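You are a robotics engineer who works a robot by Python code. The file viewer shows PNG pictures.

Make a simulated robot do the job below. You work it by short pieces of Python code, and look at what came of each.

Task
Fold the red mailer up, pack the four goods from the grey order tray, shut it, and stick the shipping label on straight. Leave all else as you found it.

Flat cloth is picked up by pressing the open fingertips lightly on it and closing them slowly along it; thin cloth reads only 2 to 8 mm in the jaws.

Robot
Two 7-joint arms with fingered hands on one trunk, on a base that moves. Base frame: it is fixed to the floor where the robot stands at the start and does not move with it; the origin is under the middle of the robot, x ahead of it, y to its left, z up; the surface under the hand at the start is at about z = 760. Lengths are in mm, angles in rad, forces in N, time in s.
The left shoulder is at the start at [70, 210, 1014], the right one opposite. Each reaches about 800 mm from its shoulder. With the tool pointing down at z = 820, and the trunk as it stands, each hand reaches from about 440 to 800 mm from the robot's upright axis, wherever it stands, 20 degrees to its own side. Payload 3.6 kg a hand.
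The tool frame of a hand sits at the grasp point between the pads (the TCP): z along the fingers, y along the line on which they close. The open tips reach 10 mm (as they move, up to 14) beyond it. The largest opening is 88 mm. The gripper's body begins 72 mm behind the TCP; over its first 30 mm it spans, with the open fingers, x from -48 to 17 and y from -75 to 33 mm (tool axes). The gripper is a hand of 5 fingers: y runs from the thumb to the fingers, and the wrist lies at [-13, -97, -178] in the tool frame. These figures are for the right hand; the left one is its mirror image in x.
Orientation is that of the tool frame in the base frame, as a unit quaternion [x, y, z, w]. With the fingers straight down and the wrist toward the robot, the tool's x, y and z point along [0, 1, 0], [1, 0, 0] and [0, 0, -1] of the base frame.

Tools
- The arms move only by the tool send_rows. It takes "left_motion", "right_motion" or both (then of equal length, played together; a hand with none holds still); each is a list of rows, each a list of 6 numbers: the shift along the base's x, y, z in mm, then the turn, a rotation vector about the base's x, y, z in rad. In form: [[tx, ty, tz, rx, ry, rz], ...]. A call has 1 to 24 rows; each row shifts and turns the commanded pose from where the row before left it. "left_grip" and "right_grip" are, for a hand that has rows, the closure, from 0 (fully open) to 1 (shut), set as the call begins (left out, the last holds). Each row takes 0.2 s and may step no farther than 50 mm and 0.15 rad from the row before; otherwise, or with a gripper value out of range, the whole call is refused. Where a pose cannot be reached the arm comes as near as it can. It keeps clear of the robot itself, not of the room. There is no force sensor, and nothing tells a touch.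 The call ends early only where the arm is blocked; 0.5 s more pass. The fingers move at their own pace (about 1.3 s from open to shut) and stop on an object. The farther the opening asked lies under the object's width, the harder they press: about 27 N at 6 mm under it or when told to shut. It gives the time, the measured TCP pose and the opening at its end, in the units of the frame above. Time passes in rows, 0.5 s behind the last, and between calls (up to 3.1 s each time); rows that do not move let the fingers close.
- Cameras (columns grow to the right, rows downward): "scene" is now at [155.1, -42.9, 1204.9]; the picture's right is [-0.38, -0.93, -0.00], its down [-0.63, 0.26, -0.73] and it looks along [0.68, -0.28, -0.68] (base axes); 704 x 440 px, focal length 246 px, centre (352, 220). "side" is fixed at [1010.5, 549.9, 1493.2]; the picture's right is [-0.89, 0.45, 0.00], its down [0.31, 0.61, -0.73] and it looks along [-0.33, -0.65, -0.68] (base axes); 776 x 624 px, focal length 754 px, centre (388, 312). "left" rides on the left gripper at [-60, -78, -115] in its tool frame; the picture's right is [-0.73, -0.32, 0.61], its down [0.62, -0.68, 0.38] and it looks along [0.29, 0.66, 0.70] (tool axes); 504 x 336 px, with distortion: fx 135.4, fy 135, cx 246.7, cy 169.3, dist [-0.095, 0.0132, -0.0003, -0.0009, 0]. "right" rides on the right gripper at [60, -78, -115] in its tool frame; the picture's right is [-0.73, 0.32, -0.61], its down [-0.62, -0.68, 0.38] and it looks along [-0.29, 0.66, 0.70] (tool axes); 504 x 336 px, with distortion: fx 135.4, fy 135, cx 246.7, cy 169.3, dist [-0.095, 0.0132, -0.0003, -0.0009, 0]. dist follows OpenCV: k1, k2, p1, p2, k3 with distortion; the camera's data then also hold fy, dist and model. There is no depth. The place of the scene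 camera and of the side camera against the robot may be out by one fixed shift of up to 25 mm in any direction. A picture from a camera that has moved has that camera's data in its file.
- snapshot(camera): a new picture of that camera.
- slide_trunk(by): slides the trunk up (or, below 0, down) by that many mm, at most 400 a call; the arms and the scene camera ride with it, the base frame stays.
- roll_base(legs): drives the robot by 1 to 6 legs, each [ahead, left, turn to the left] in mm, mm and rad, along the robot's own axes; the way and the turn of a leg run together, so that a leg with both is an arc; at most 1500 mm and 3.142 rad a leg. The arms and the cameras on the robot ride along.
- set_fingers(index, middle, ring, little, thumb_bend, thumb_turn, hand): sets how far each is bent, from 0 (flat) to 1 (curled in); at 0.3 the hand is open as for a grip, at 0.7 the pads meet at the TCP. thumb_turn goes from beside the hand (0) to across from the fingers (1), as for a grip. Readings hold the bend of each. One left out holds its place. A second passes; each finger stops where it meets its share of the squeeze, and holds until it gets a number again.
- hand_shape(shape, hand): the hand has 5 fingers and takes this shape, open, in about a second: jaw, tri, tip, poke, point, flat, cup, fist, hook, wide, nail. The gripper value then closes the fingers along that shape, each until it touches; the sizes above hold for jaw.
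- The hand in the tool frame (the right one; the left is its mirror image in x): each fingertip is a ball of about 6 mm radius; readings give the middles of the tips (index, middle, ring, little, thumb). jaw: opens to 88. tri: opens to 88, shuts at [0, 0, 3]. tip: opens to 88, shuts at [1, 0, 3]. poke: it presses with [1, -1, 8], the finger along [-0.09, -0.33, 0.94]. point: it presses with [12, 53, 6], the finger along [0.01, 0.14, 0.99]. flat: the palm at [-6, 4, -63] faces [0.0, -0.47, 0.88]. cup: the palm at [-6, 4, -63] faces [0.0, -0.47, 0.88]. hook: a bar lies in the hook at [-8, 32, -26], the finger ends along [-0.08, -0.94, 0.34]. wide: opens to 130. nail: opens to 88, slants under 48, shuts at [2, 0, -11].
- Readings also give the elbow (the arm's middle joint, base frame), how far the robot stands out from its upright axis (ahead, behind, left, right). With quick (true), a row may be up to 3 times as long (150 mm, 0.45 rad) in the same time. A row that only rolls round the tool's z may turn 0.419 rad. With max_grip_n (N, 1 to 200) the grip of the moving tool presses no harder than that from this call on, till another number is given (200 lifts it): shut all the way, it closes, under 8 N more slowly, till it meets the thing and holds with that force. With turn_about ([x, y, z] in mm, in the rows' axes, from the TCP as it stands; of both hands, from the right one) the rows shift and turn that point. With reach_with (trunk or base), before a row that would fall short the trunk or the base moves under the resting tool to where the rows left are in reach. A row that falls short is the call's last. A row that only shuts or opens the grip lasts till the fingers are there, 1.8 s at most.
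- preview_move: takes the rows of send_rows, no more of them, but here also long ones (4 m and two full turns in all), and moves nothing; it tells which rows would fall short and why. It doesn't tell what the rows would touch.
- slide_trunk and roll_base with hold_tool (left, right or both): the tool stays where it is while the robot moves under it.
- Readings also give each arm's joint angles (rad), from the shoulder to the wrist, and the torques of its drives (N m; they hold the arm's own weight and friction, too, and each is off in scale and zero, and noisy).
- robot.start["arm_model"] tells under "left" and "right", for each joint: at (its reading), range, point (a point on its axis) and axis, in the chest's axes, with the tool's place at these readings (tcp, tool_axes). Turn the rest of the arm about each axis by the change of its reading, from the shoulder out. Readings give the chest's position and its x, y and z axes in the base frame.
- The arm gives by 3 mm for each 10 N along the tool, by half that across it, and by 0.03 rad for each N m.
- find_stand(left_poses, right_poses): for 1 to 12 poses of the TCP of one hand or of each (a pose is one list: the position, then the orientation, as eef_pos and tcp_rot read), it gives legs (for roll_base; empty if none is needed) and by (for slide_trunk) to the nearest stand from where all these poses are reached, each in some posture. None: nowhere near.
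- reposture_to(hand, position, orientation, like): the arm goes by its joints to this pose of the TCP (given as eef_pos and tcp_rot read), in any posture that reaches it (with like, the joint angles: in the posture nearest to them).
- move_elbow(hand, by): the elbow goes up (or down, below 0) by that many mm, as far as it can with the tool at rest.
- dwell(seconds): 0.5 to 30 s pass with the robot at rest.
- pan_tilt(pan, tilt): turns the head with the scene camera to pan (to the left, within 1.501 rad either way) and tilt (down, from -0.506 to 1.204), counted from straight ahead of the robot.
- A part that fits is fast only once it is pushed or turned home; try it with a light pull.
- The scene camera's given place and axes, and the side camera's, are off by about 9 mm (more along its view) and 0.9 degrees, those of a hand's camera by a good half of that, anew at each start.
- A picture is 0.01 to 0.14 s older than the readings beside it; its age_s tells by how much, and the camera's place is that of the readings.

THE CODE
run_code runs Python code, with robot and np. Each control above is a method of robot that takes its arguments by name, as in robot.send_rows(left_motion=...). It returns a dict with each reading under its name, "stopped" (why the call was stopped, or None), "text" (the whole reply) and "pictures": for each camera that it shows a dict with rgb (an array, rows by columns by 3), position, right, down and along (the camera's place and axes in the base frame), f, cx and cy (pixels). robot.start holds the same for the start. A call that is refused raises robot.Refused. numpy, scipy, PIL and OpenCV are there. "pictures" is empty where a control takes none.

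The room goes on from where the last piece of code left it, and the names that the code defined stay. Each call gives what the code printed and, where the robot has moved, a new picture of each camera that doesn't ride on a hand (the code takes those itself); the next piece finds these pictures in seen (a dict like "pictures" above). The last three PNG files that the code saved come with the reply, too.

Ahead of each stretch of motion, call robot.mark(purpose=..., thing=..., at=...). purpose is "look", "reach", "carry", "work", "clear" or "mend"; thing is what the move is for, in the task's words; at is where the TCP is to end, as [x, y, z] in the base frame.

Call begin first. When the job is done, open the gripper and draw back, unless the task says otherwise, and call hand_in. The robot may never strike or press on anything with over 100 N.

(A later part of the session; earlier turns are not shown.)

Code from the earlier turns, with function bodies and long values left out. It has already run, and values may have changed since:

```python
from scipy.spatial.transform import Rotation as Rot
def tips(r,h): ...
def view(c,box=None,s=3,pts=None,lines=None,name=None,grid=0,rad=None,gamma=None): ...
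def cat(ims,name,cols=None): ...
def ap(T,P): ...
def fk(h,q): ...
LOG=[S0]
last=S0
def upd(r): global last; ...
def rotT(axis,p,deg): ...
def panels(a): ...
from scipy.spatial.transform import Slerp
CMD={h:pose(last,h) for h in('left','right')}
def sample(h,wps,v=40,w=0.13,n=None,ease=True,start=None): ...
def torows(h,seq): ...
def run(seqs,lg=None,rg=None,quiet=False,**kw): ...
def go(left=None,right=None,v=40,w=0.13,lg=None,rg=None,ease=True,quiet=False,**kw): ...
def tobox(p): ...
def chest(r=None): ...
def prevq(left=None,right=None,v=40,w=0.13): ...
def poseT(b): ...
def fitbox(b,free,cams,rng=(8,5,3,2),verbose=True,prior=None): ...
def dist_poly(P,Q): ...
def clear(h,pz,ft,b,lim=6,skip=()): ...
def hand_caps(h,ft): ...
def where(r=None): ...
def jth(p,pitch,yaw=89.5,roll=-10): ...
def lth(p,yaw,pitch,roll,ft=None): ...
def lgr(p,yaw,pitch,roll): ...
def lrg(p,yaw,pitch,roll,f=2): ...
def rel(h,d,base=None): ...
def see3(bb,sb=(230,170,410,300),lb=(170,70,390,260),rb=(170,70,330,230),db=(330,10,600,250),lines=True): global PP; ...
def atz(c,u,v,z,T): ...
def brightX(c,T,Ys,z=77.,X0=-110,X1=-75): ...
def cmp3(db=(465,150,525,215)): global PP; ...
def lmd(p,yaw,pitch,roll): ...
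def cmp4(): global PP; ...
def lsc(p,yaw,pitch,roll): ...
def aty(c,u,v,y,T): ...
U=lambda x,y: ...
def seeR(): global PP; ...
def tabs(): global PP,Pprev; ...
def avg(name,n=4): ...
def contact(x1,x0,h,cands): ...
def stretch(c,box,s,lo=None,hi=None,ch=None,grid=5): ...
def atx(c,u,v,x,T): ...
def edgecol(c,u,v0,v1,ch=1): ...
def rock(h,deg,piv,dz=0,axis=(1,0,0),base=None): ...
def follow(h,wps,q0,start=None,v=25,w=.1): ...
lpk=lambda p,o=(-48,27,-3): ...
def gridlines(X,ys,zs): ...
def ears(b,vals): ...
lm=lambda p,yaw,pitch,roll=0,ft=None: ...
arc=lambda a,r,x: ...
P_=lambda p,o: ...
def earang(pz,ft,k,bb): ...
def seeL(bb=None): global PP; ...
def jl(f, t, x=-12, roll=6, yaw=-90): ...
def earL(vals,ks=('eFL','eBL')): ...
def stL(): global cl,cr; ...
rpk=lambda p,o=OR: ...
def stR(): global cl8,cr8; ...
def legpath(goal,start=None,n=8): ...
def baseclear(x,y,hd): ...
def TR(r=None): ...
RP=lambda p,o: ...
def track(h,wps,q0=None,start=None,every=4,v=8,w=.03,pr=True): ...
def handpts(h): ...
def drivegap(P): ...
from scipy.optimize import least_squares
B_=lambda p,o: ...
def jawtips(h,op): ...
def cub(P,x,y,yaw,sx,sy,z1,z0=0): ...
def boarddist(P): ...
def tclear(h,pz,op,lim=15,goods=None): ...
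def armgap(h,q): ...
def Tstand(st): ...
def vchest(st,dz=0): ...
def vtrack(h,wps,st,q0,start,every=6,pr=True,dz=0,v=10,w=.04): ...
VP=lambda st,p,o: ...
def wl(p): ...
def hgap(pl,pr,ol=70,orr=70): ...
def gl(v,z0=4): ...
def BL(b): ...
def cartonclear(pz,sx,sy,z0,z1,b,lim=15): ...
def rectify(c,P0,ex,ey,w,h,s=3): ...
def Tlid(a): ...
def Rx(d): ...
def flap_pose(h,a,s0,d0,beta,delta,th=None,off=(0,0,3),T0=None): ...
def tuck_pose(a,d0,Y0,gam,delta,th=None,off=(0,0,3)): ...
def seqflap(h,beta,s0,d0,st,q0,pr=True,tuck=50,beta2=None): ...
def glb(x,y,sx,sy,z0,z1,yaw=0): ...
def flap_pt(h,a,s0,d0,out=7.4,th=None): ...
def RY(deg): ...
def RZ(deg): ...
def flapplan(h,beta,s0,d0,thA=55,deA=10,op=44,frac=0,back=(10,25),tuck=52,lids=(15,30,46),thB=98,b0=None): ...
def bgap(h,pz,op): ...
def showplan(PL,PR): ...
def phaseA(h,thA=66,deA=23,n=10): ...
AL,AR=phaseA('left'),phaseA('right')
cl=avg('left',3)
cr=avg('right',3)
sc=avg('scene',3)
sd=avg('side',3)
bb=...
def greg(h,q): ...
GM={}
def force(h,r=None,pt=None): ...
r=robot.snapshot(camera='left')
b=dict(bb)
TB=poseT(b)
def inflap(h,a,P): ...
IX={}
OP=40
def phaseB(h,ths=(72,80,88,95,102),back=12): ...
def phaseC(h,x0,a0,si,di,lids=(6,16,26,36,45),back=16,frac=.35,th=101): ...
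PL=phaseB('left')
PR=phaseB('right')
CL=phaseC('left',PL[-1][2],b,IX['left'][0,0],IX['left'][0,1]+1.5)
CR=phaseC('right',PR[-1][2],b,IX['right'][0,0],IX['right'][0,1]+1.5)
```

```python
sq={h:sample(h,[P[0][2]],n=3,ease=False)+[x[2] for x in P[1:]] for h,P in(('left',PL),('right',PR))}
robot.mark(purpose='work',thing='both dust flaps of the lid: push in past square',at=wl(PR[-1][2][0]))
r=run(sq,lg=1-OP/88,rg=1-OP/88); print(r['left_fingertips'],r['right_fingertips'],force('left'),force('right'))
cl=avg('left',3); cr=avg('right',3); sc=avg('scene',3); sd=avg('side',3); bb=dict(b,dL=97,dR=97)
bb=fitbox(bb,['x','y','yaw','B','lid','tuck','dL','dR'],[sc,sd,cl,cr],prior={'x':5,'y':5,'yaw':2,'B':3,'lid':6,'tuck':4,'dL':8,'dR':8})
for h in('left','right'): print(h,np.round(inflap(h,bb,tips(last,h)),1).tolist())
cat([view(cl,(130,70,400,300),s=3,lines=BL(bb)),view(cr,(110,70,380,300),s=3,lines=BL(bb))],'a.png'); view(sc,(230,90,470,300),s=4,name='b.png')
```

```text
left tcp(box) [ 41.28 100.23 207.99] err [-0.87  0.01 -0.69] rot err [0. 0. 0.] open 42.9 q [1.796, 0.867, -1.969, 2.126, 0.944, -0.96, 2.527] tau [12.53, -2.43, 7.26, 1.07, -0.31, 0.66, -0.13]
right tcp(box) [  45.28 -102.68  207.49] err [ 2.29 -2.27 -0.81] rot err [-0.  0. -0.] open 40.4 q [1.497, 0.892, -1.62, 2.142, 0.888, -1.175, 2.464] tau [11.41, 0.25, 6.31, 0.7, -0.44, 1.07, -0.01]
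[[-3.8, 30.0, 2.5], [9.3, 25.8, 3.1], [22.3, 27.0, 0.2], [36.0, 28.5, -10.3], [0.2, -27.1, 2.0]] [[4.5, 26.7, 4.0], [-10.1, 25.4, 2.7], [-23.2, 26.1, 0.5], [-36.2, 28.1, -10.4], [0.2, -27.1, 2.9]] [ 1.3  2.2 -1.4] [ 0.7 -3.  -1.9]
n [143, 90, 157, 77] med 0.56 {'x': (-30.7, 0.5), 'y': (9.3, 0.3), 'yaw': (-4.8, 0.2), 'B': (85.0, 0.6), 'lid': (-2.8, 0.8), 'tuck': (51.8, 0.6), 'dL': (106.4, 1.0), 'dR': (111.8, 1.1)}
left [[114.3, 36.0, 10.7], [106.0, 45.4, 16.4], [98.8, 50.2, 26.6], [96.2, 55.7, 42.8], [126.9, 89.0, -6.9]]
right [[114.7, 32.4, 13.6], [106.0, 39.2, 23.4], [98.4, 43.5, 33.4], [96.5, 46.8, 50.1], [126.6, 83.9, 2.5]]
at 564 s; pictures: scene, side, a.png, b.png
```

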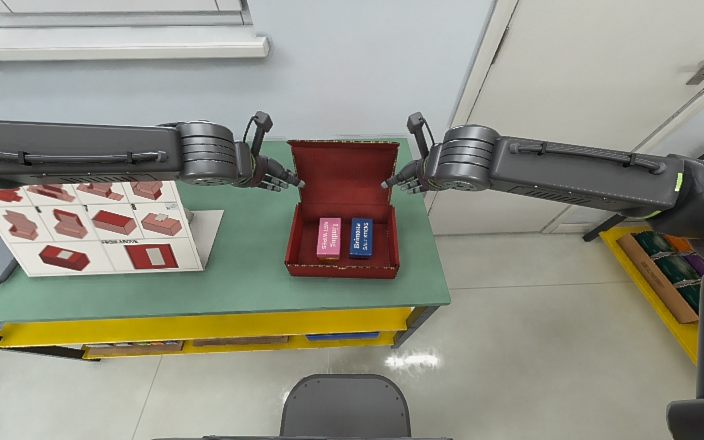

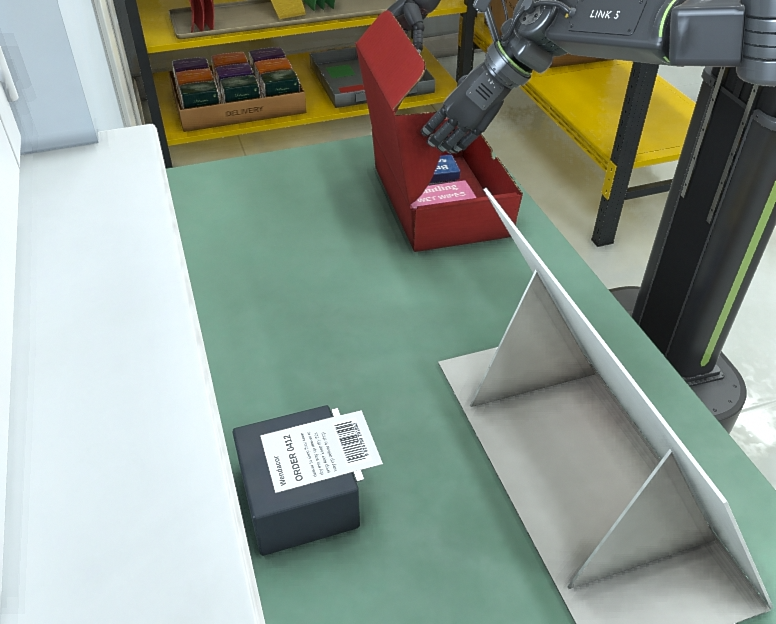

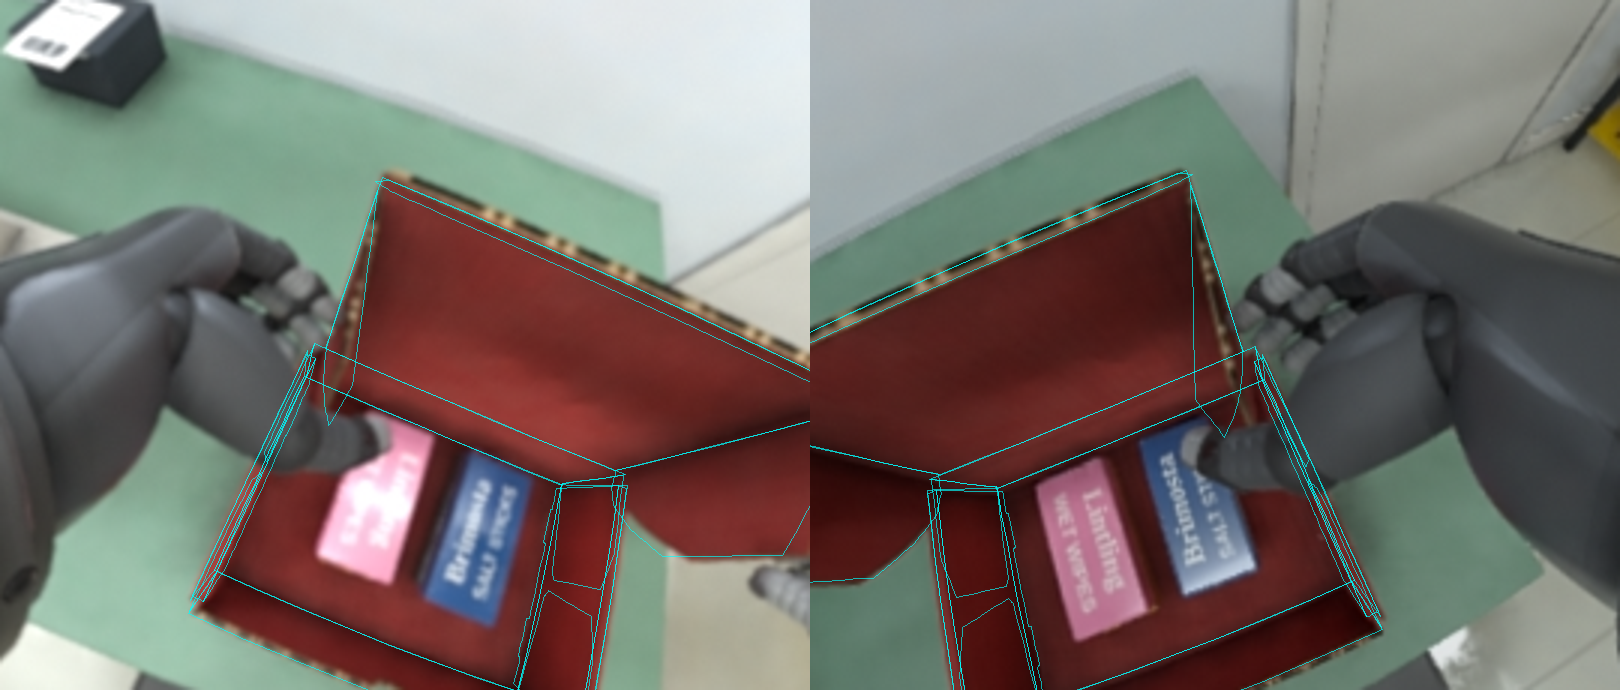

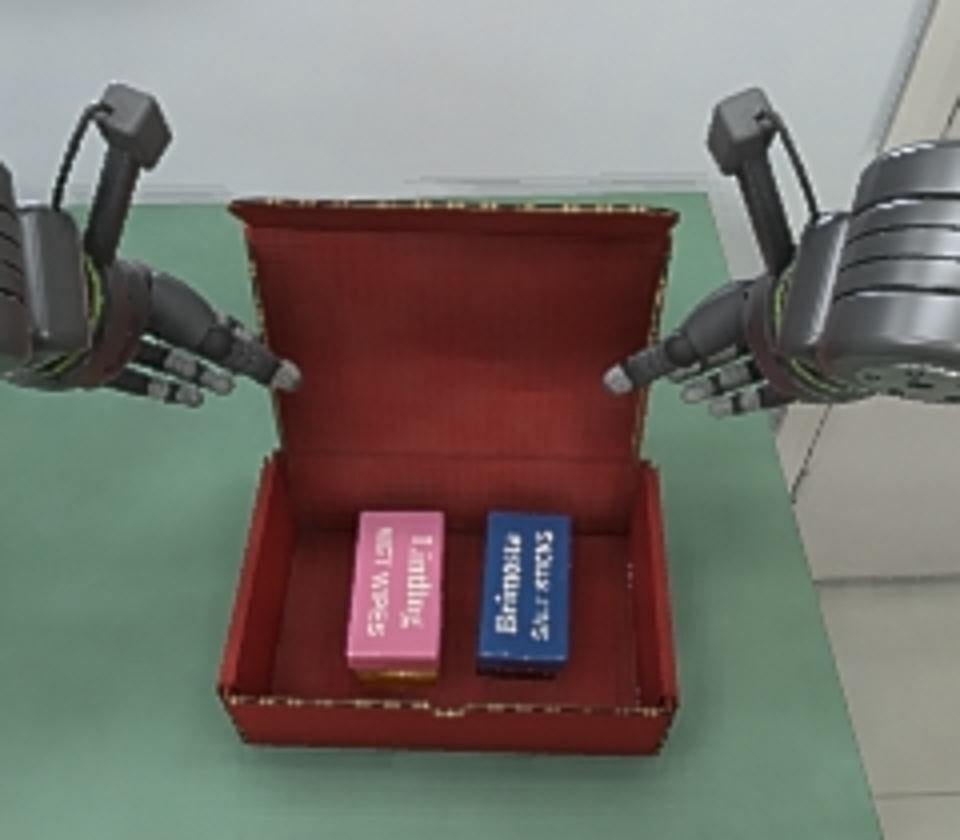

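```python
b=dict(bb,dL=102,dR=102,tuck=54); TB=poseT(b)
for h in('left','right'): print(h,np.round(inflap(h,b,tips(last,h)),1).tolist())
def lower(h,degs,back=18,frac=.35):
    s=1 if h=='left' else -1; ix=np.array(last[h+'_fingertips'][0]); p,R=CMD[h]; P0=p+R@ix; H=ap(TB@Tlid(b),(161,0,0)); out=[]
    for d in degs:
        P=H+RY(d)@(P0-H); R2=RY(d*frac)@RZ(-s*back*d/degs[-1])@R; out.append(('C',dict(b,lid=b['lid']+d),(P-R2@ix,R2),OP))
    return out
degs=[3,9,16,23,30,37,43,49,53]
CL=lower('left',degs); CR=lower('right',degs); showplan(CL[2::3],CR[2::3])
print(np.round(torows('right',[x[2] for x in CR]),2)); print(prevq(left=[x[2] for x in CL],right=[x[2] for x in CR]))
```

```text
left [[114.3, 36.7, 7.9], [106.0, 46.5, 12.9], [98.8, 52.1, 22.7], [96.2, 58.9, 38.4], [126.9, 88.2, -13.8]]
right [[114.7, 34.3, 7.9], [106.0, 42.6, 16.4], [98.4, 48.5, 25.5], [96.5, 54.6, 41.4], [126.6, 83.1, -11.8]]
C 102 13 gap 161 
      [  9. 102. 196.] [ 1.74  0.96 -2.    2.26  0.71 -0.93  2.56] ep0.0 mg0.25 m6 0.93  
      [  10. -103.  195.] [ 1.43  0.98 -1.66  2.29  0.68 -1.12  2.49] ep0.0 mg0.22 m6 1.12 
C 102 34 gap 173 
      [-28. 105. 166.] [ 1.61  1.06 -2.05  2.38  0.34 -0.88  2.6 ] ep0.0 mg0.14 m6 0.88  
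      [ -27. -106.  166.] [ 1.31  1.07 -1.74  2.41  0.35 -1.03  2.51] ep0.0 mg0.11 m6 1.03 
C 102 50 gap 182 
      [-49. 108. 135.] [ 1.47  1.1  -2.09  2.38  0.03 -0.83  2.62] ep0.0 mg0.13 m6 0.83 tuck:thumb 11 
      [ -47. -109.  135.] [ 1.19  1.1  -1.8   2.41  0.06 -0.96  2.52] ep0.0 mg0.1 m6 0.96 tuck:thumb 11
[[ -6.5    1.13  -1.71  -0.    -0.02   0.02]
 [-12.71   2.18  -4.41  -0.01  -0.04   0.04]
 [-14.21   2.38  -6.77  -0.01  -0.04   0.04]
 [-13.36   2.16  -8.43  -0.01  -0.04   0.04]
 [-12.31   1.9   -9.98  -0.02  -0.04   0.04]
 [-11.09   1.6  -11.38  -0.02  -0.04   0.04]
 [ -8.41   1.1  -10.75  -0.02  -0.03   0.03]
 [ -7.32   0.83 -11.56  -0.02  -0.03   0.03]
 [ -4.23   0.39  -8.09  -0.01  -0.02   0.02]]
5 rows: every row is in reach
at 564 s; pictures: scene, side
```

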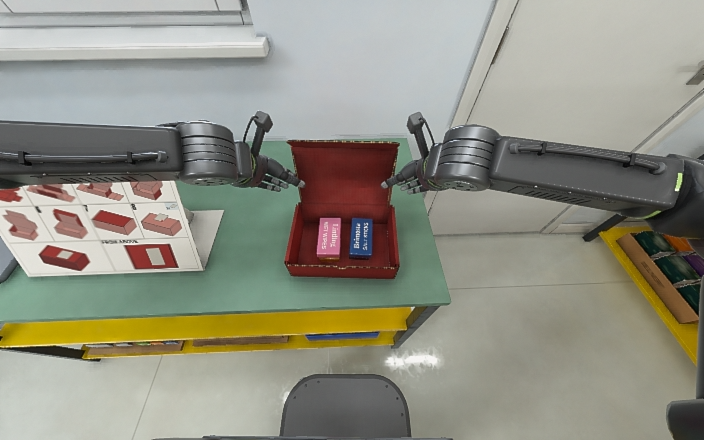

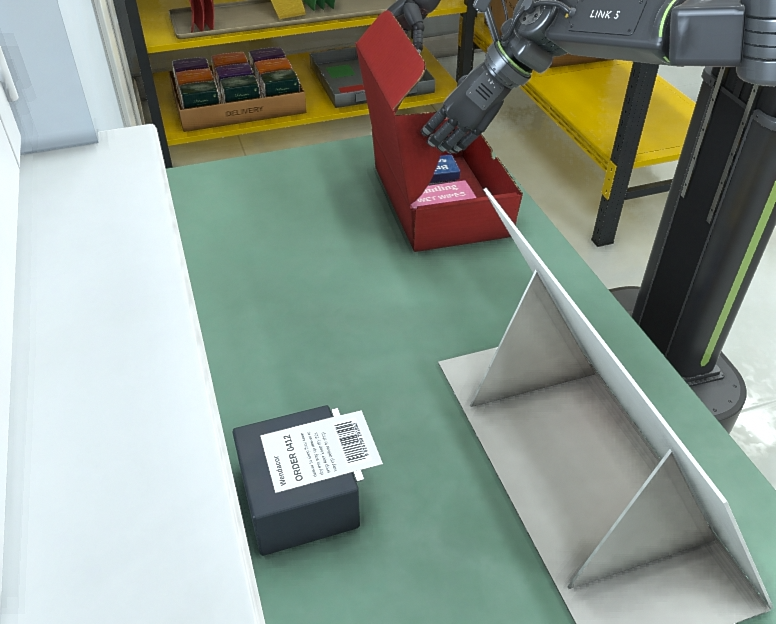

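```python
robot.mark(purpose='work',thing='lid of the red mailer: lower it with the dust flaps inside',at=wl(CR[-1][2][0]))
r=run({'left':[x[2] for x in CL[:5]],'right':[x[2] for x in CR[:5]]}); print(force('left'),force('right'))
cl=avg('left',3); cr=avg('right',3); sc=avg('scene',3); sd=avg('side',3); bb=dict(b,lid=b['lid']+27,B=87)
bb=fitbox(bb,['x','y','yaw','B','lid','tuck'],[sc,sd,cl,cr],prior={'x':8,'y':5,'yaw':2,'B':3,'lid':8,'tuck':4})
for h in('left','right'): print(h,np.round(inflap(h,bb,tips(last,h)),1).tolist())
cat([view(cl,(130,70,400,300),s=3,lines=BL(bb)),view(cr,(110,70,380,300),s=3,lines=BL(bb))],'a.png'); cat([view(sc,(250,110,450,300),s=4),view(sd,(350,30,550,270),s=3.2)],'b.png')
```

```text
left tcp(box) [-18.24 102.67 175.99] err [-1.17 -1.46 -1.38] rot err [ 0.   -0.   -0.01] open 40.2 q [1.669, 1.03, -2.046, 2.361, 0.463, -0.904, 2.594] tau [10.41, -0.48, 6.19, 1.31, -0.33, -0.03, -0.09]
right tcp(box) [ -15.12 -103.75  175.79] err [ 0.45  1.54 -1.21] rot err [-0.  0.  0.] open 39.8 q [1.361, 1.037, -1.709, 2.382, 0.473, -1.07, 2.503] tau [9.01, 3.08, 4.68, 0.83, -0.55, 0.26, 0.03]
[ 2.  -1.9 -1.9] [ 0.4  0.7 -0.8]
n [42, 51, 72, 49] med 0.39 {'x': (-30.8, 0.4), 'y': (10.0, 0.3), 'yaw': (-4.3, 0.2), 'B': (85.9, 0.8), 'lid': (21.5, 1.1), 'tuck': (79.1, 4.4)}
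left [[111.7, 47.1, 4.9], [104.6, 55.0, 14.5], [99.3, 60.1, 25.7], [99.0, 64.1, 42.6], [134.4, 94.8, -5.6]]
right [[111.0, 44.9, 7.4], [104.1, 54.4, 17.4], [98.5, 60.3, 27.9], [98.7, 63.8, 44.7], [133.4, 93.0, -5.2]]
at 565 s; pictures: scene, side, a.png, b.png
```

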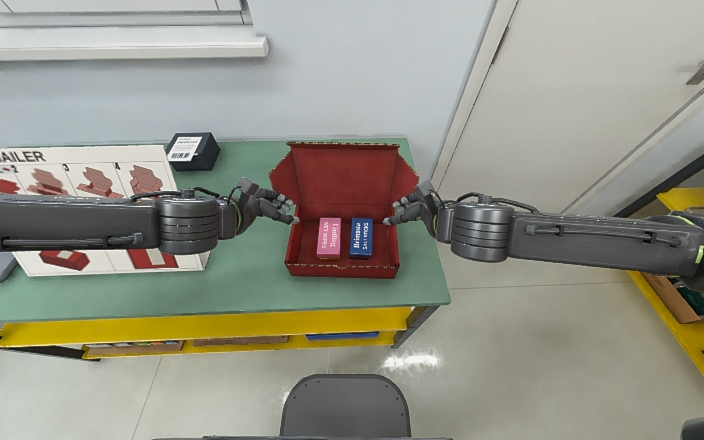

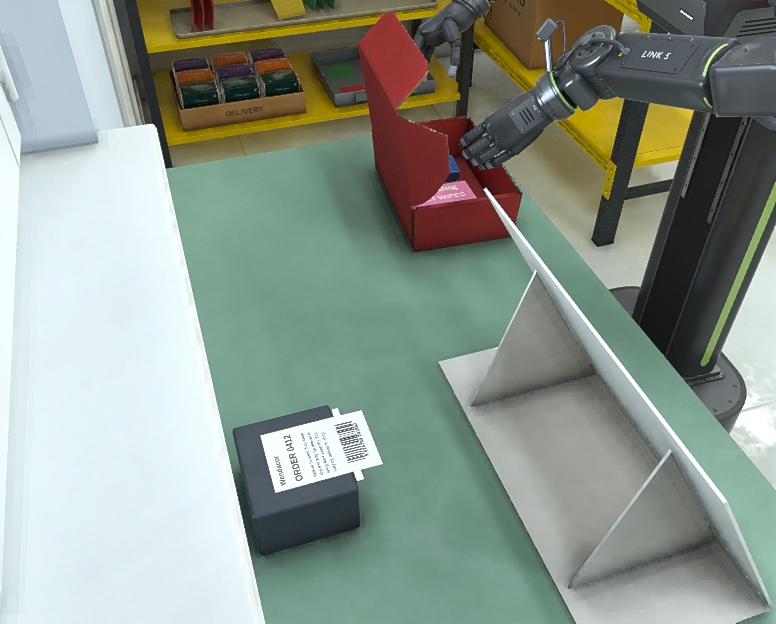

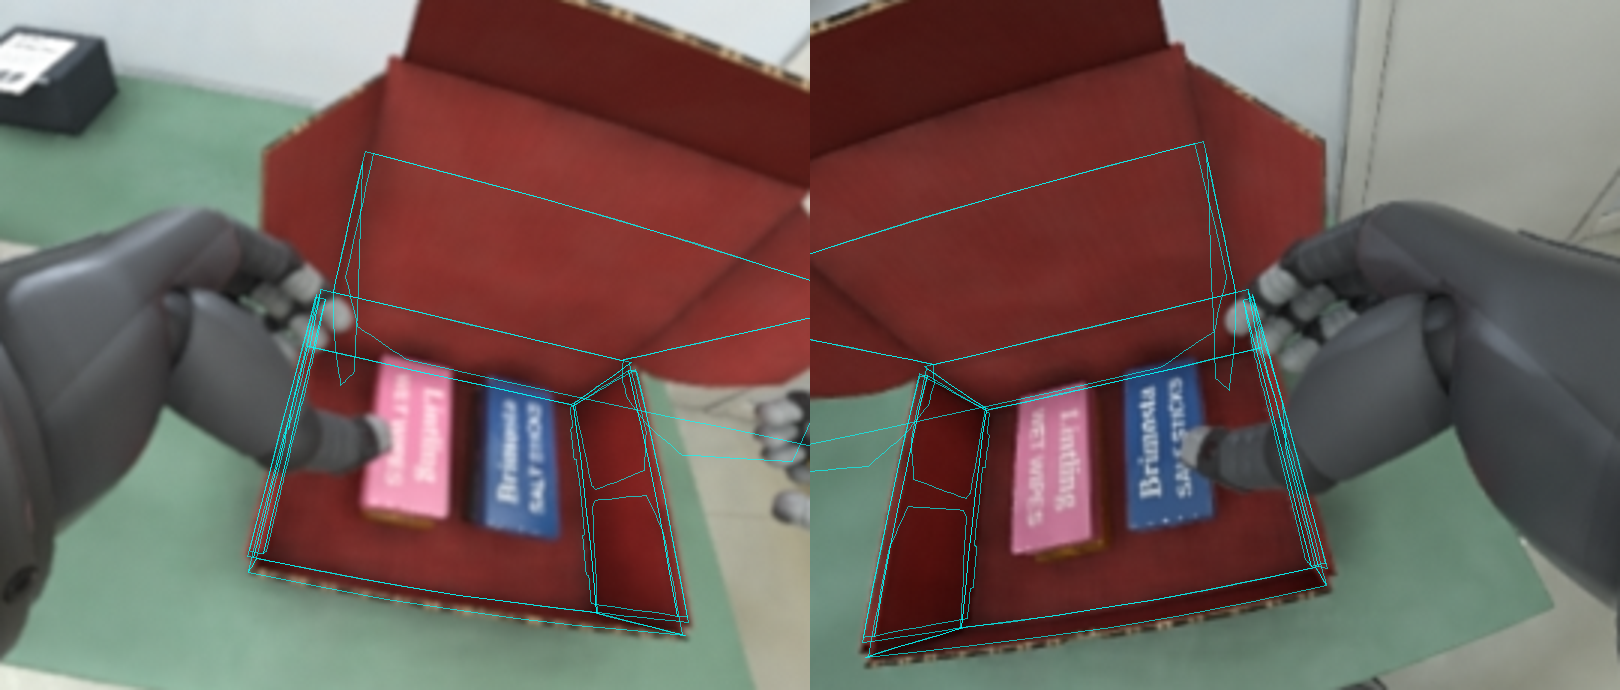

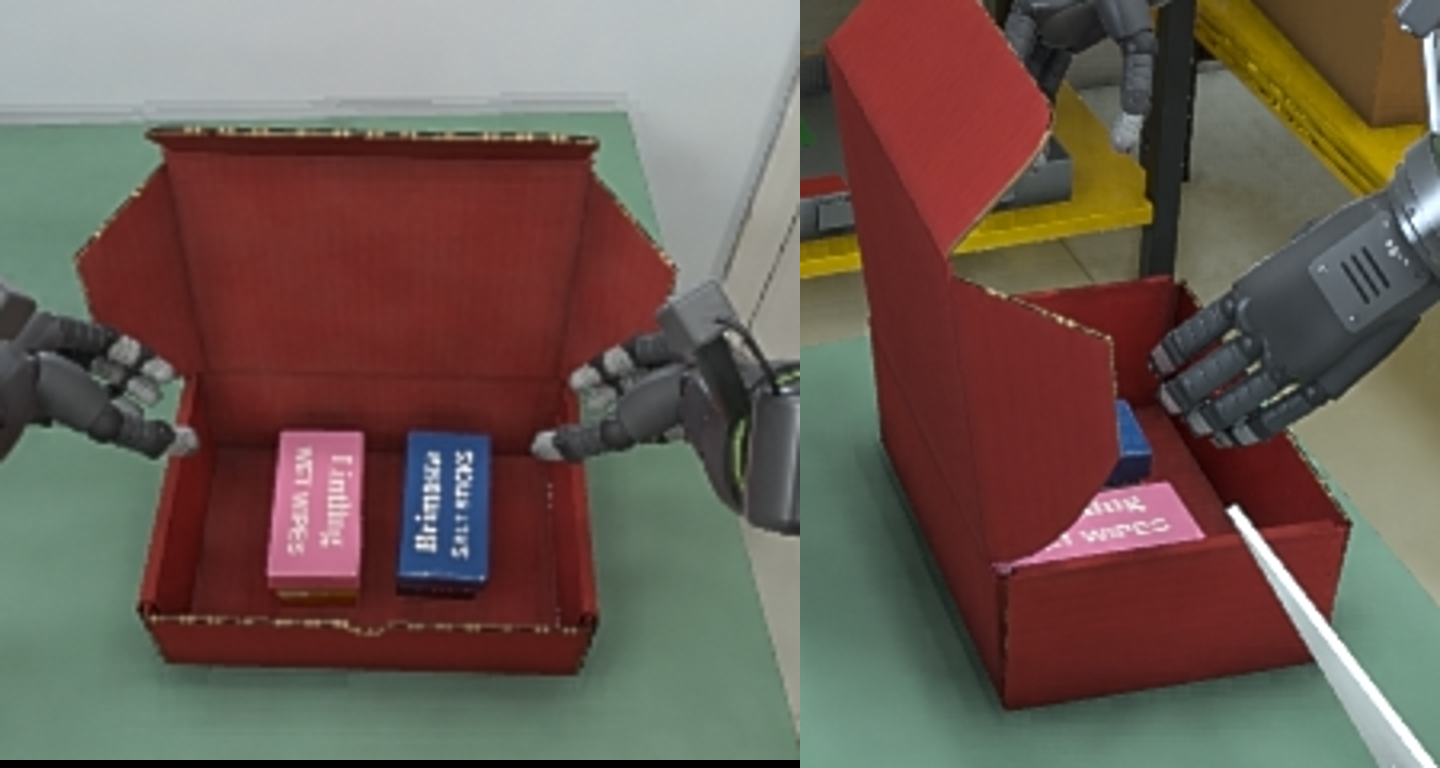

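```python
bb=dict(b,lid=0,dL=60,dR=60,tuck=53)
bb=fitbox(bb,['x','y','yaw','B','lid','tuck','dL','dR'],[sc,sd,cl,cr],rng=(12,8,5,3,2),prior={'x':5,'y':5,'yaw':2,'B':3,'lid':8,'tuck':4,'dL':10,'dR':10})
b=bb; TB=poseT(b)
cat([view(cl,(130,30,430,300),s=2.7,lines=BL(bb)),view(cr,(80,30,380,300),s=2.7,lines=BL(bb))],'a.png')
def corner(h,a,th,s0=112,d0=47,yaw=19,beta=40,op=45,out=7.3):
    # thumb tip on the flap's outer face; tool axes fixed in the lid's frame
    s=1 if h=='left' else -1; T=poseT(a)@Tlid(a); ya,be=np.radians(yaw),np.radians(beta)
    y=np.array([0,-s*np.sin(ya),-np.cos(ya)]); zi=np.array([0,-s*np.cos(ya),np.sin(ya)]); z=zi*np.cos(be)+np.array([-1.,0,0])*np.sin(be)
    R=T[:3,:3]@np.c_[np.cross(y,z),y,z]; return flap_pt(h,a,s0,d0,out,th)-R@jawtips(h,op)[4],R
def inlid(a,P):
    Q=ap(np.linalg.inv(poseT(a)@Tlid(a)),P); return Q-[161,0,0]
st=tuple(where())
for beta in(30,45):
    print('beta',beta); PP={}
    for h in('left','right'):
        k='dL' if h=='left' else 'dR'; L=[('pre',b,corner(h,b,b[k],beta=beta,out=40),45)]
        for th in(b[k],80,100): aa=dict(b,dL=th,dR=th); L.append(('B',aa,corner(h,aa,th,beta=beta),45))
        for lid in(20,40,56): aa=dict(b,dL=100,dR=100,lid=lid); L.append(('C',aa,corner(h,aa,100,beta=beta),45))
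        PP[h]=L
    showplan(PP['left'],PP['right']); x=PP['right'][3]; print(np.round(inlid(x[1],x[2][0]+jawtips('right',45)@x[2][1].T),1).tolist())
```

```text
n [87, 100, 146, 121] med 0.38 {'x': (-30.9, 0.3), 'y': (10.0, 0.3), 'yaw': (-4.4, 0.1), 'B': (84.9, 0.5), 'lid': (-2.9, 0.7), 'tuck': (55.6, 0.3), 'dL': (58.7, 0.7), 'dR': (53.3, 1.2)}
beta 30
pre 59 -3 gap 290 
      [112. 165. 190.] [ 1.78  0.64 -2.53  1.16  0.49  0.89  2.47] ep0.0 mg0.0 m6 0.02 board:wristj -39 
      [ 118. -167.  189.] [ 1.22  0.85 -1.41  1.21  2.51 -0.86 -0.04] ep0.0 mg0.17 m6 0.2 
B 59 -3 gap 236 
      [ 95. 137. 192.] [ 1.83  0.66 -2.52  1.31  0.5   0.77  2.44] ep0.0 mg0.04 m6 0.77 lid:index 11 | board:wristj -15 
      [  98. -140.  192.] [ 1.22  0.89 -1.44  1.37  2.48 -0.75  0.04] ep0.0 mg0.36 m6 0.75 lid:index 15
B 80 -3 gap 202 
      [ 87. 122. 194.] [ 1.84  0.67 -2.51  1.38  0.51  0.71  2.43] ep0.0 mg0.05 m6 0.71 lid:index 0 | board:wristj -1 
      [  87. -122.  194.] [ 1.23  0.9  -1.47  1.46  2.45 -0.68  0.09] ep0.0 mg0.39 m6 0.68 lid:index 0
B 100 -3 gap 170 
      [ 84. 105. 194.] [ 1.84  0.65 -2.49  1.42  0.52  0.66  2.42] ep0.0 mg0.06 m6 0.66 lid:index -2 | board:wristj 15 
      [  84. -105.  194.] [ 1.25  0.88 -1.49  1.48  2.43 -0.64  0.13] ep0.0 mg0.43 m6 0.64 lid:index -2
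C 100 20 gap 170 
      [ 40. 105. 183.] [ 1.64  0.95 -2.17  1.73  0.54  0.39  1.82] ep0.0 mg0.1 m6 0.39 lid:index -2 | board:wristj 8 
      [  40. -105.  183.] [ 0.99  1.03 -1.32  1.79  2.4  -0.34 -0.27] ep0.0 mg0.44 m6 0.34 lid:index -2
C 100 40 gap 170 
      [  7. 105. 160.] [ 1.18  1.09 -1.74  1.85  0.64  0.36  1.19] ep0.0 mg0.44 m6 0.35 lid:index -2 | board:wristj 4 
      [   7. -105.  160.] [ 0.47  1.01 -0.87  1.9   2.48 -0.28 -0.85] ep0.0 mg0.38 m6 0.27 lid:index -2
C 100 56 gap 170 
      [-12. 105. 135.] [ 0.88  1.09 -1.55  1.83  0.71  0.51  0.76] ep0.0 mg0.66 m6 0.38 lid:index -2 | board:wristj 9 
      [ -12. -105.  135.] [ 0.12  0.82 -0.53  1.88  2.49 -0.42 -1.3 ] ep0.0 mg0.37 m6 0.29 lid:index -2
[[115.8, -91.3, -5.2], [103.0, -96.8, -7.1], [93.1, -107.0, -10.6], [87.8, -122.6, -17.1], [112.0, -113.0, 47.6]]
beta 45
pre 59 -3 gap 289 
      [112. 165. 190.] [ 1.46  0.84 -1.69  1.28  2.41 -0.8  -0.01] ep0.2 mg0.0 m6 0.03 board:wristj 7 
      [ 118. -166.  190.] [ 1.39  0.87 -1.59  1.32  2.29 -0.79  0.09] ep0.0 mg0.17 m6 0.36 
B 59 -3 gap 234 
      [ 95. 137. 193.] [ 1.5   0.86 -1.74  1.42  2.36 -0.71  0.09] ep0.0 mg0.46 m6 0.71 lid:index 11 | board:wristj 27 
      [  98. -140.  192.] [ 1.42  0.89 -1.63  1.46  2.23 -0.7   0.21] ep0.0 mg0.59 m6 0.7 lid:index 15
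B 80 -3 gap 201 
      [ 87. 121. 194.] [ 1.52  0.86 -1.77  1.48  2.33 -0.66  0.15] ep0.0 mg0.52 m6 0.66 lid:index -0 
      [  87. -121.  194.] [ 1.45  0.89 -1.67  1.54  2.18 -0.64  0.29] ep0.0 mg0.65 m6 0.64 lid:index -0
B 100 -3 gap 168 
      [ 84. 105. 194.] [ 1.53  0.84 -1.79  1.51  2.3  -0.62  0.2 ] ep0.0 mg0.55 m6 0.62 lid:index -3 | tuck:index 7 
      [  84. -105.  194.] [ 1.47  0.87 -1.69  1.56  2.15 -0.61  0.34] ep0.0 mg0.7 m6 0.61 lid:index -3 | tuck:index 7
C 100 20 gap 168 
      [ 40. 105. 184.] [ 1.53  1.03 -1.9   1.89  2.02 -0.15  0.14] ep0.0 mg0.58 m6 0.15 lid:index -3 | tuck:index 7 
      [  40. -105.  184.] [ 1.57  1.03 -1.96  1.94  1.45 -0.1   0.75] ep0.0 mg0.58 m6 0.1 lid:index -3 | tuck:index 7
C 100 40 gap 168 
      [  7. 105. 161.] [ 1.48  1.1  -2.07  2.04  1.83  0.29 -0.05] ep0.0 mg0.47 m6 0.01 lid:index -3 | tuck:index 7 
      [   7. -105.  161.] [ 0.63  1.1  -1.08  2.08  0.43 -0.14  1.11] ep0.0 mg0.43 m6 0.12 lid:index -3 | tuck:index 7
C 100 56 gap 168 
      [-12. 105. 135.] [ 1.32  1.08 -2.1   2.02  1.59  0.61 -0.16] ep0.0 mg0.46 m6 0.33 lid:index -3 | tuck:index 7 
      [ -12. -105.  135.] [ 0.14  0.94 -0.68  2.06  0.1   0.02  0.96] ep0.0 mg0.43 m6 0.01 lid:index -3 | tuck:index 7
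[[114.8, -90.5, -5.0], [103.9, -98.9, -7.9], [97.2, -111.2, -12.1], [96.4, -127.6, -18.8], [112.0, -113.0, 47.6]]
at 565 s; pictures: a.png
```

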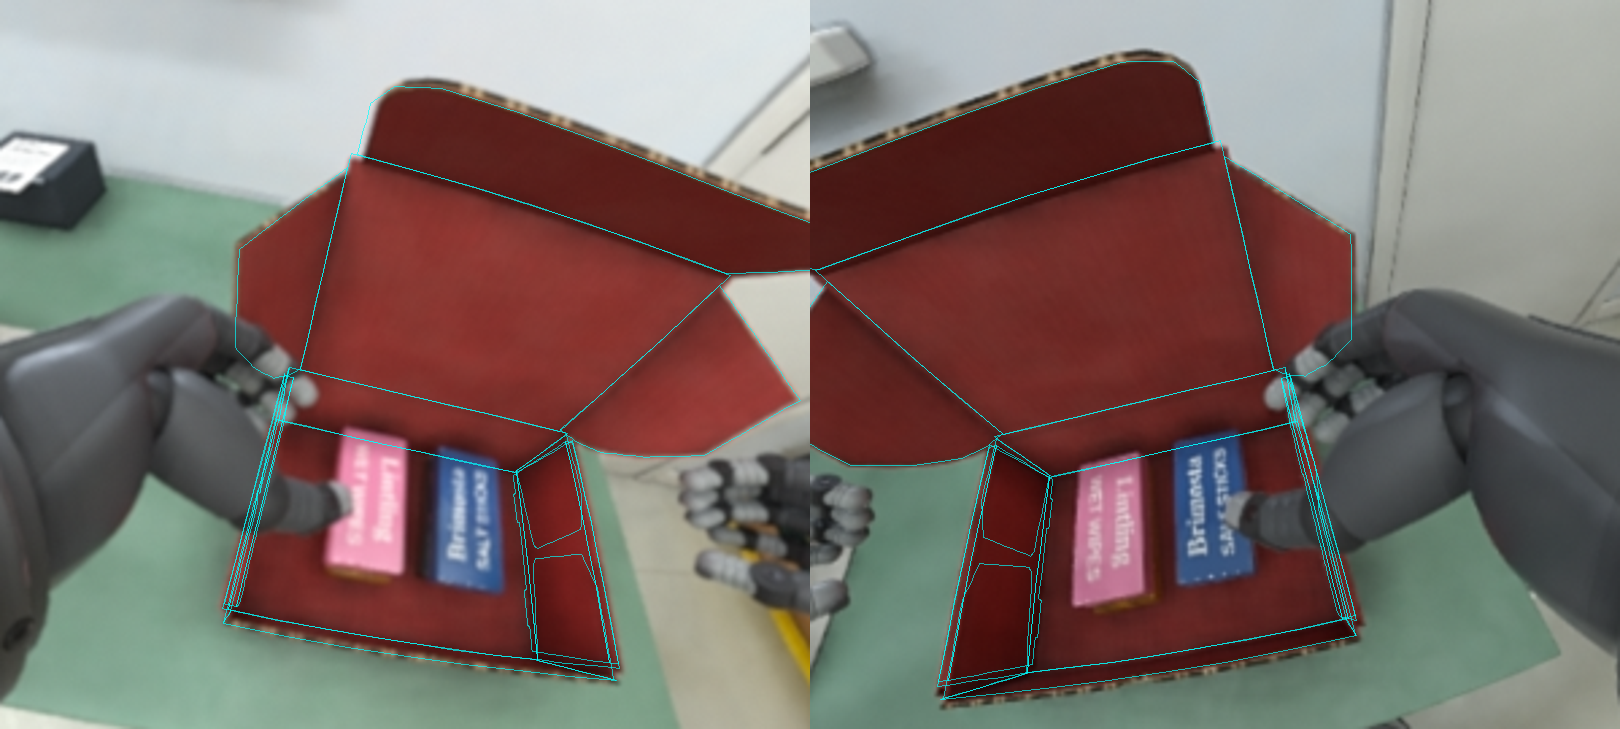

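```python
def corner2(h,a,th,R,op,sth,gapf=0.,extra=0.):
    # given tool axes R: nearest finger gapf behind the lid's back, thumb on the flap at th, at height sth along the lid
    s=1 if h=='left' else -1; T=poseT(a)@Tlid(a); t=jawtips(h,op)@(T[:3,:3].T@R).T
    n0=-7.4-gapf-t[:2,2].max(); nt=n0+t[4,2]; thr=np.radians(th)
    d=(nt+7.3*np.cos(thr))/np.sin(thr); Yt=114+d*np.cos(thr)+7.3*np.sin(thr)+extra
    return ap(T,np.array([161+sth-t[4,0],s*Yt-t[4,1],n0])),R
def cplan(h,beta,yaw,frac,op=46,pit=0,end=56,s0=104,s1=120):
    k='dL' if h=='left' else 'dR'; R0=RY(pit)@corner(h,b,100,yaw=yaw,beta=beta)[1]; L=[('pre',b,corner2(h,b,b[k],R0,op,s0+12,8,26),op)]
    for th,g in((b[k],7),(80,2.5),(100,1)): aa=dict(b,dL=th,dR=th); L.append(('B',aa,corner2(h,aa,th,R0,op,s0,g),op))
    for f in(.25,.5,.75,1):
        d=(end-b['lid'])*f; aa=dict(b,dL=100,dR=100,lid=b['lid']+d); L.append(('C',aa,corner2(h,aa,100,RY(d*frac)@R0,op,s0+(s1-s0)*f),op))
    return L
for beta,yaw,frac,pit in[(55,14,.5,0),(65,14,.5,0),(65,14,.7,0),(72,14,.7,0),(65,14,.4,10)]:
    o=[]
    for h in('left','right'):
        L=cplan(h,beta,yaw,frac,pit=pit); q=last[h+'_joint angles']; p0=CMD[h]; M=[]
        for ph,aa,x,op in L:
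            q,ep,mg,m6=vtrack(h,[x],st,q,p0,pr=False,v=20,w=.06); p0=x; M.append(float(m6))
        o.append(f"{h} m6 {M} q {np.round(q,2)} board {min(bgap(h,l[2],46) for l in L)}")
    print(beta,yaw,frac,pit,*o,sep='\n   '); print('   ',[clear('right',l[2],jawtips('right',46),l[1],lim=10) for l in(L[3],L[5],L[7])]); 
    for l in(L[3],L[7]): print('    ',np.round(inlid(l[1],l[2][0]+jawtips('right',46)@l[2][1].T)).tolist())
```

```text
55
   14
   0.5
   0
   left m6 [0.13, 0.54, 0.5, 0.46, 0.2, 0.02, 0.2, 0.38] q [ 1.84  0.92 -2.52  2.14  2.48  0.49 -0.38] board 52
   right m6 [0.51, 0.61, 0.58, 0.55, 0.4, 0.37, 0.4, 0.43] q [ 1.05  1.12 -1.57  2.18  0.08 -0.44  1.71] board 439
    ['lid:index 0 | tuck:palm 4 | dR:thumb -1', 'lid:index -0 | tuck:palm 7 | dR:thumb -1', 'lid:middle -0 | dR:thumb -1']
     [[106.0, -95.0, -8.0], [97.0, -105.0, -11.0], [92.0, -119.0, -14.0], [95.0, -135.0, -20.0], [104.0, -113.0, 47.0]]
     [[95.0, -96.0, -10.0], [85.0, -106.0, -7.0], [80.0, -120.0, -8.0], [79.0, -137.0, -14.0], [120.0, -114.0, 39.0]]
65
   14
   0.5
   0
   left m6 [0.28, 0.51, 0.48, 0.45, 0.16, 0.27, 0.45, 0.55] q [ 1.43  1.07 -1.97  2.22 -0.01 -0.6   1.84] board 81
   right m6 [0.63, 0.69, 0.67, 0.67, 0.58, 0.58, 0.61, 0.66] q [ 1.23  1.07 -1.76  2.25  0.05 -0.69  1.72] board 439
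    ['lid:index -8 | tuck:palm -5 | dR:index -5', 'lid:palm -4 | tuck:palm -2 | dR:palm -3', 'lid:middle -0 | dR:thumb -1']
     [[105.0, -94.0, -8.0], [98.0, -106.0, -11.0], [96.0, -120.0, -15.0], [101.0, -136.0, -20.0], [104.0, -113.0, 47.0]]
     [[94.0, -95.0, -8.0], [86.0, -107.0, -7.0], [83.0, -121.0, -10.0], [85.0, -137.0, -17.0], [120.0, -114.0, 40.0]]
65
   14
   0.7
   0
   left m6 [0.28, 0.51, 0.48, 0.45, 0.18, 0.36, 0.52, 0.63] q [ 1.21  1.1  -1.86  2.25 -0.42 -0.69  1.96] board 81
   right m6 [0.63, 0.69, 0.67, 0.67, 0.57, 0.58, 0.64, 0.71] q [ 1.06  1.08 -1.7   2.28 -0.37 -0.75  1.85] board 438
    ['lid:index -8 | tuck:palm -5 | dR:index -5', 'lid:palm -7 | tuck:palm -5 | dR:palm -2', 'lid:palm -1 | tuck:palm 1 | dR:thumb -1']
     [[105.0, -94.0, -8.0], [98.0, -106.0, -11.0], [96.0, -120.0, -15.0], [101.0, -136.0, -20.0], [104.0, -113.0, 47.0]]
     [[104.0, -95.0, -7.0], [97.0, -106.0, -8.0], [94.0, -120.0, -11.0], [97.0, -137.0, -17.0], [120.0, -113.0, 45.0]]
72
   14
   0.7
   0
   left m6 [0.39, 0.52, 0.5, 0.48, 0.31, 0.46, 0.66, 0.81] q [ 1.42  1.01 -2.1   2.3  -0.39 -0.91  1.97] board 101
   right m6 [0.71, 0.76, 0.76, 0.76, 0.71, 0.72, 0.8, 0.89] q [ 1.18  1.02 -1.84  2.32 -0.33 -0.95  1.81] board 438
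    ['lid:index -9 | tuck:palm -11 | dR:index -2', 'lid:palm -8 | tuck:palm -9 | dR:palm -1', 'lid:palm -2 | tuck:palm -2 | dR:thumb -1']
     [[105.0, -94.0, -8.0], [99.0, -107.0, -12.0], [99.0, -121.0, -15.0], [106.0, -136.0, -20.0], [104.0, -113.0, 47.0]]
     [[104.0, -94.0, -7.0], [98.0, -107.0, -9.0], [96.0, -121.0, -12.0], [102.0, -137.0, -19.0], [120.0, -113.0, 45.0]]
65
   14
   0.4
   10
   left m6 [0.16, 0.24, 0.16, 0.1, 0.27, 0.44, 0.54, 0.6] q [ 1.33  1.09 -1.9   2.24 -0.14 -0.63  1.86] board 87
   right m6 [0.53, 0.51, 0.52, 0.54, 0.54, 0.59, 0.65, 0.69] q [ 1.19  1.08 -1.75  2.26 -0.11 -0.71  1.79] board 438
    ['lid:index -8 | tuck:index -8 | dR:index -3', 'lid:palm -7 | tuck:palm -5 | dR:palm -1', 'lid:middle -0 | tuck:palm 7 | dR:thumb -1']
     [[115.0, -95.0, -8.0], [108.0, -106.0, -13.0], [107.0, -120.0, -16.0], [113.0, -136.0, -20.0], [104.0, -113.0, 46.0]]
     [[98.0, -95.0, -8.0], [90.0, -107.0, -7.0], [87.0, -121.0, -10.0], [89.0, -137.0, -17.0], [120.0, -114.0, 42.0]]
at 565 s; pictures: none, as the robot has not moved
```

```python
def evalplan(beta,yaw,frac,pit,dz,qleft=None,hands=('left','right'),end=56):
    o=[]
    for h in hands:
        L=cplan(h,beta,yaw,frac,pit=pit,end=end); q=last[h+'_joint angles'] if (h=='right' or qleft is None) else qleft; p0=CMD[h]; M=[]
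        q=vtrack(h,[p0],st,q,(p0[0]+[0,0,dz-.1],p0[1]),pr=False,dz=dz)[0]
        for ph,aa,x,op in L:
            q,ep,mg,m6=vtrack(h,[x],st,q,p0,pr=False,v=20,w=.06,dz=dz); p0=x; M.append(float(m6))
        o.append(f"{h} m6 {M} q {np.round(q,2)} board {min(bgap(h,l[2],46) for l in L)}")
    print((beta,yaw,frac,pit,dz),*o,[clear('right',l[2],jawtips('right',46),l[1],lim=10) for l in(L[3],L[5],L[7])],sep='\n   ')
evalplan(48,12,.45,0,0); evalplan(48,12,.45,0,0,qleft=last['right_joint angles'],hands=('left',)); evalplan(48,12,.45,0,-90); evalplan(48,12,.3,0,-90); evalplan(48,8,.45,-6,-90)
```

```text
(48, 12, 0.45, 0, 0)
   left m6 [0.11, 0.53, 0.49, 0.45, 0.24, 0.1, 0.21, 0.37] q [ 1.85  0.91 -2.56  2.07  2.18  0.44  0.04] board 34
   right m6 [0.43, 0.55, 0.5, 0.47, 0.29, 0.23, 0.27, 0.3] q [ 0.95  1.13 -1.46  2.11  0.2  -0.3   1.68] board 442
   ['lid:index 1 | dR:thumb -1', 'lid:middle -0 | dR:thumb -1', 'lid:middle -0 | dR:thumb -1']
(48, 12, 0.45, 0, 0)
   left m6 [0.43, 0.6, 0.56, 0.53, 0.35, 0.2, 0.21, 0.23] q [ 0.97  1.14 -1.46  2.07  0.39 -0.23  1.49] board 34
   ['lid:ring -2 | tuck:ring 0 | dL:thumb -1', 'lid:index 1 | tuck:palm 7 | dL:thumb -1', 'lid:index 2 | dL:thumb -1']
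(48, 12, 0.45, 0, -90)
   left m6 [0.54, 0.7, 0.66, 0.63, 0.47, 0.31, 0.25, 0.27] q [ 1.56  1.21 -1.85  2.21  0.61 -0.28  1.54] board 34
   right m6 [0.71, 0.79, 0.76, 0.74, 0.61, 0.5, 0.43, 0.4] q [ 1.3   1.21 -1.58  2.25  0.6  -0.4   1.51] board 442
   ['lid:index 1 | dR:thumb -1', 'lid:middle -0 | dR:thumb -1', 'lid:middle -0 | dR:thumb -1']
(48, 12, 0.3, 0, -90)
   left m6 [0.54, 0.7, 0.66, 0.63, 0.51, 0.39, 0.28, 0.25] q [ 1.81  1.14 -2.08  2.14  1.06 -0.25  1.31] board 34
   right m6 [0.71, 0.79, 0.76, 0.74, 0.64, 0.55, 0.48, 0.42] q [ 1.46  1.18 -1.68  2.19  0.99 -0.42  1.31] board 443
   ['lid:index 1 | dR:thumb -1', 'lid:middle -0 | dR:thumb -1', 'lid:middle -0 | dR:thumb -1']
(48, 8, 0.45, -6, -90)
   left m6 [0.59, 0.75, 0.72, 0.69, 0.54, 0.39, 0.31, 0.31] q [ 1.67  1.18 -1.95  2.2   0.7  -0.33  1.61] board 37
   right m6 [0.77, 0.86, 0.83, 0.81, 0.69, 0.58, 0.5, 0.46] q [ 1.37  1.2  -1.62  2.25  0.7  -0.46  1.56] board 447
   ['lid:index 1 | dR:thumb -1', 'lid:middle -0 | dR:thumb -1', 'lid:middle -0 | dR:thumb -1']
at 565 s; pictures: none, as the robot has not moved
```

```python
print(last['left_elbow'],last['right_elbow'])
CP={h:cplan(h,49,10,.45,pit=-4,op=46,end=57,s0=106,s1=121) for h in('left','right')}
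def trans(h):
    s=1 if h=='left' else -1; p,R=CMD[h]; pre=CP[h][0][2]; sl=Slerp([0,1],Rot.from_matrix([R,pre[1]]))
    return [(ap(TB,(-8,s*160,190)),sl(.25).as_matrix()),(ap(TB,(45,s*192,212)),sl(.65).as_matrix()),pre]
for h in('left','right'):
    w_=trans(h); S=sample(h,w_,v=35,w=.13)
    for x in S: print(np.round(tobox(x[0])),bgap(h,x,46),clear(h,x,jawtips(h,46),b,lim=20))
    print(track(h,w_+[l[2] for l in CP[h][1:]],q0=last['right_joint angles'],every=9))
    for l in(CP[h][1],CP[h][3],CP[h][7]): print('    ',np.round(inlid(l[1],l[2][0]+jawtips(h,46)@l[2][1].T)).tolist())
```

```text
[310.0, 116.0, 1166.9] [116.6, -787.2, 1122.6]
[-14. 119. 181.] 161 dL:index 14
[ -9. 150. 188.] 129 dL:index 15
[  8. 170. 197.] 103 dL:index 13
[ 32. 184. 207.] 82 
[ 56. 187. 209.] 65 
[ 80. 175. 201.] 49 dL:thumb 19
[ 93. 170. 197.] 39 
0 [464. 116. 179.] ep  0 mg 0.18 [ 1.39  1.1  -1.73  2.34  0.55 -0.92  2.37]
9 [488. 174. 197.] ep  0 mg 0.37 [ 1.57  1.26 -1.81  2.15  1.09 -0.59  1.67]
18 [542. 188. 207.] ep  0 mg 0.75 [ 1.58  1.11 -1.76  1.76  1.86 -0.62  0.75]
27 [569. 145. 186.] ep  0 mg 0.75 [ 1.49  0.91 -1.71  1.55  2.01 -0.67  0.51]
36 [531. 113. 179.] ep  0 mg 0.69 [ 1.56  0.97 -1.86  1.83  1.65 -0.41  0.83]
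45 [486. 115. 145.] ep  0 mg 0.45 [ 1.19  1.12 -1.64  2.06  0.64 -0.29  1.44]
47 [479. 116. 136.] ep  0 mg 0.43 [ 1.03  1.14 -1.51  2.08  0.44 -0.28  1.52]
(array([ 1.03,  1.14, -1.51,  2.08,  0.44, -0.28,  1.52]), np.float64(0.0), np.float64(0.18))
     [[105.0, 134.0, -14.0], [94.0, 143.0, -15.0], [88.0, 156.0, -17.0], [88.0, 174.0, -21.0], [106.0, 148.0, 42.0]]
     [[105.0, 99.0, -8.0], [94.0, 108.0, -9.0], [88.0, 121.0, -11.0], [88.0, 139.0, -15.0], [106.0, 113.0, 48.0]]
     [[89.0, 101.0, -12.0], [80.0, 110.0, -7.0], [74.0, 124.0, -6.0], [72.0, 141.0, -9.0], [121.0, 115.0, 34.0]]
[ -14. -121.  181.] 455 dR:index 18
[  -9. -153.  188.] 488 dR:index 17
[  10. -171.  197.] 509 dR:index 10
[  33. -185.  207.] 526 
[  57. -188.  208.] 530 
[  81. -180.  201.] 521 dR:thumb 18
[  93. -176.  197.] 517 
0 [ 460. -109.  179.] ep  0 mg 0.14 [ 1.37  1.08 -1.71  2.37  0.5  -1.01  2.45]
9 [ 483. -166.  197.] ep  0 mg 0.32 [ 1.54  1.26 -1.79  2.2   0.98 -0.63  1.81]
18 [ 535. -183.  207.] ep  0 mg 0.69 [ 1.59  1.14 -1.78  1.83  1.75 -0.59  0.89]
27 [ 565. -147.  186.] ep  0 mg 0.78 [ 1.5   0.94 -1.72  1.6   1.95 -0.64  0.59]
36 [ 533. -106.  181.] ep  0 mg 0.68 [ 1.57  0.96 -1.86  1.84  1.57 -0.43  0.96]
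45 [ 486. -107.  150.] ep  0 mg 0.42 [ 1.22  1.11 -1.65  2.09  0.58 -0.35  1.56]
48 [ 475. -107.  136.] ep  0 mg 0.39 [ 1.    1.13 -1.5   2.12  0.29 -0.35  1.68]
(array([ 1.  ,  1.13, -1.5 ,  2.12,  0.29, -0.35,  1.68]), np.float64(0.0), np.float64(0.14))
     [[105.0, -140.0, -14.0], [94.0, -149.0, -15.0], [88.0, -163.0, -17.0], [88.0, -180.0, -21.0], [106.0, -154.0, 42.0]]
     [[105.0, -99.0, -8.0], [94.0, -108.0, -9.0], [88.0, -121.0, -11.0], [88.0, -139.0, -15.0], [106.0, -113.0, 48.0]]
     [[89.0, -101.0, -12.0], [80.0, -110.0, -7.0], [74.0, -124.0, -6.0], [72.0, -141.0, -9.0], [121.0, -115.0, 34.0]]
at 565 s; pictures: none, as the robot has not moved
```

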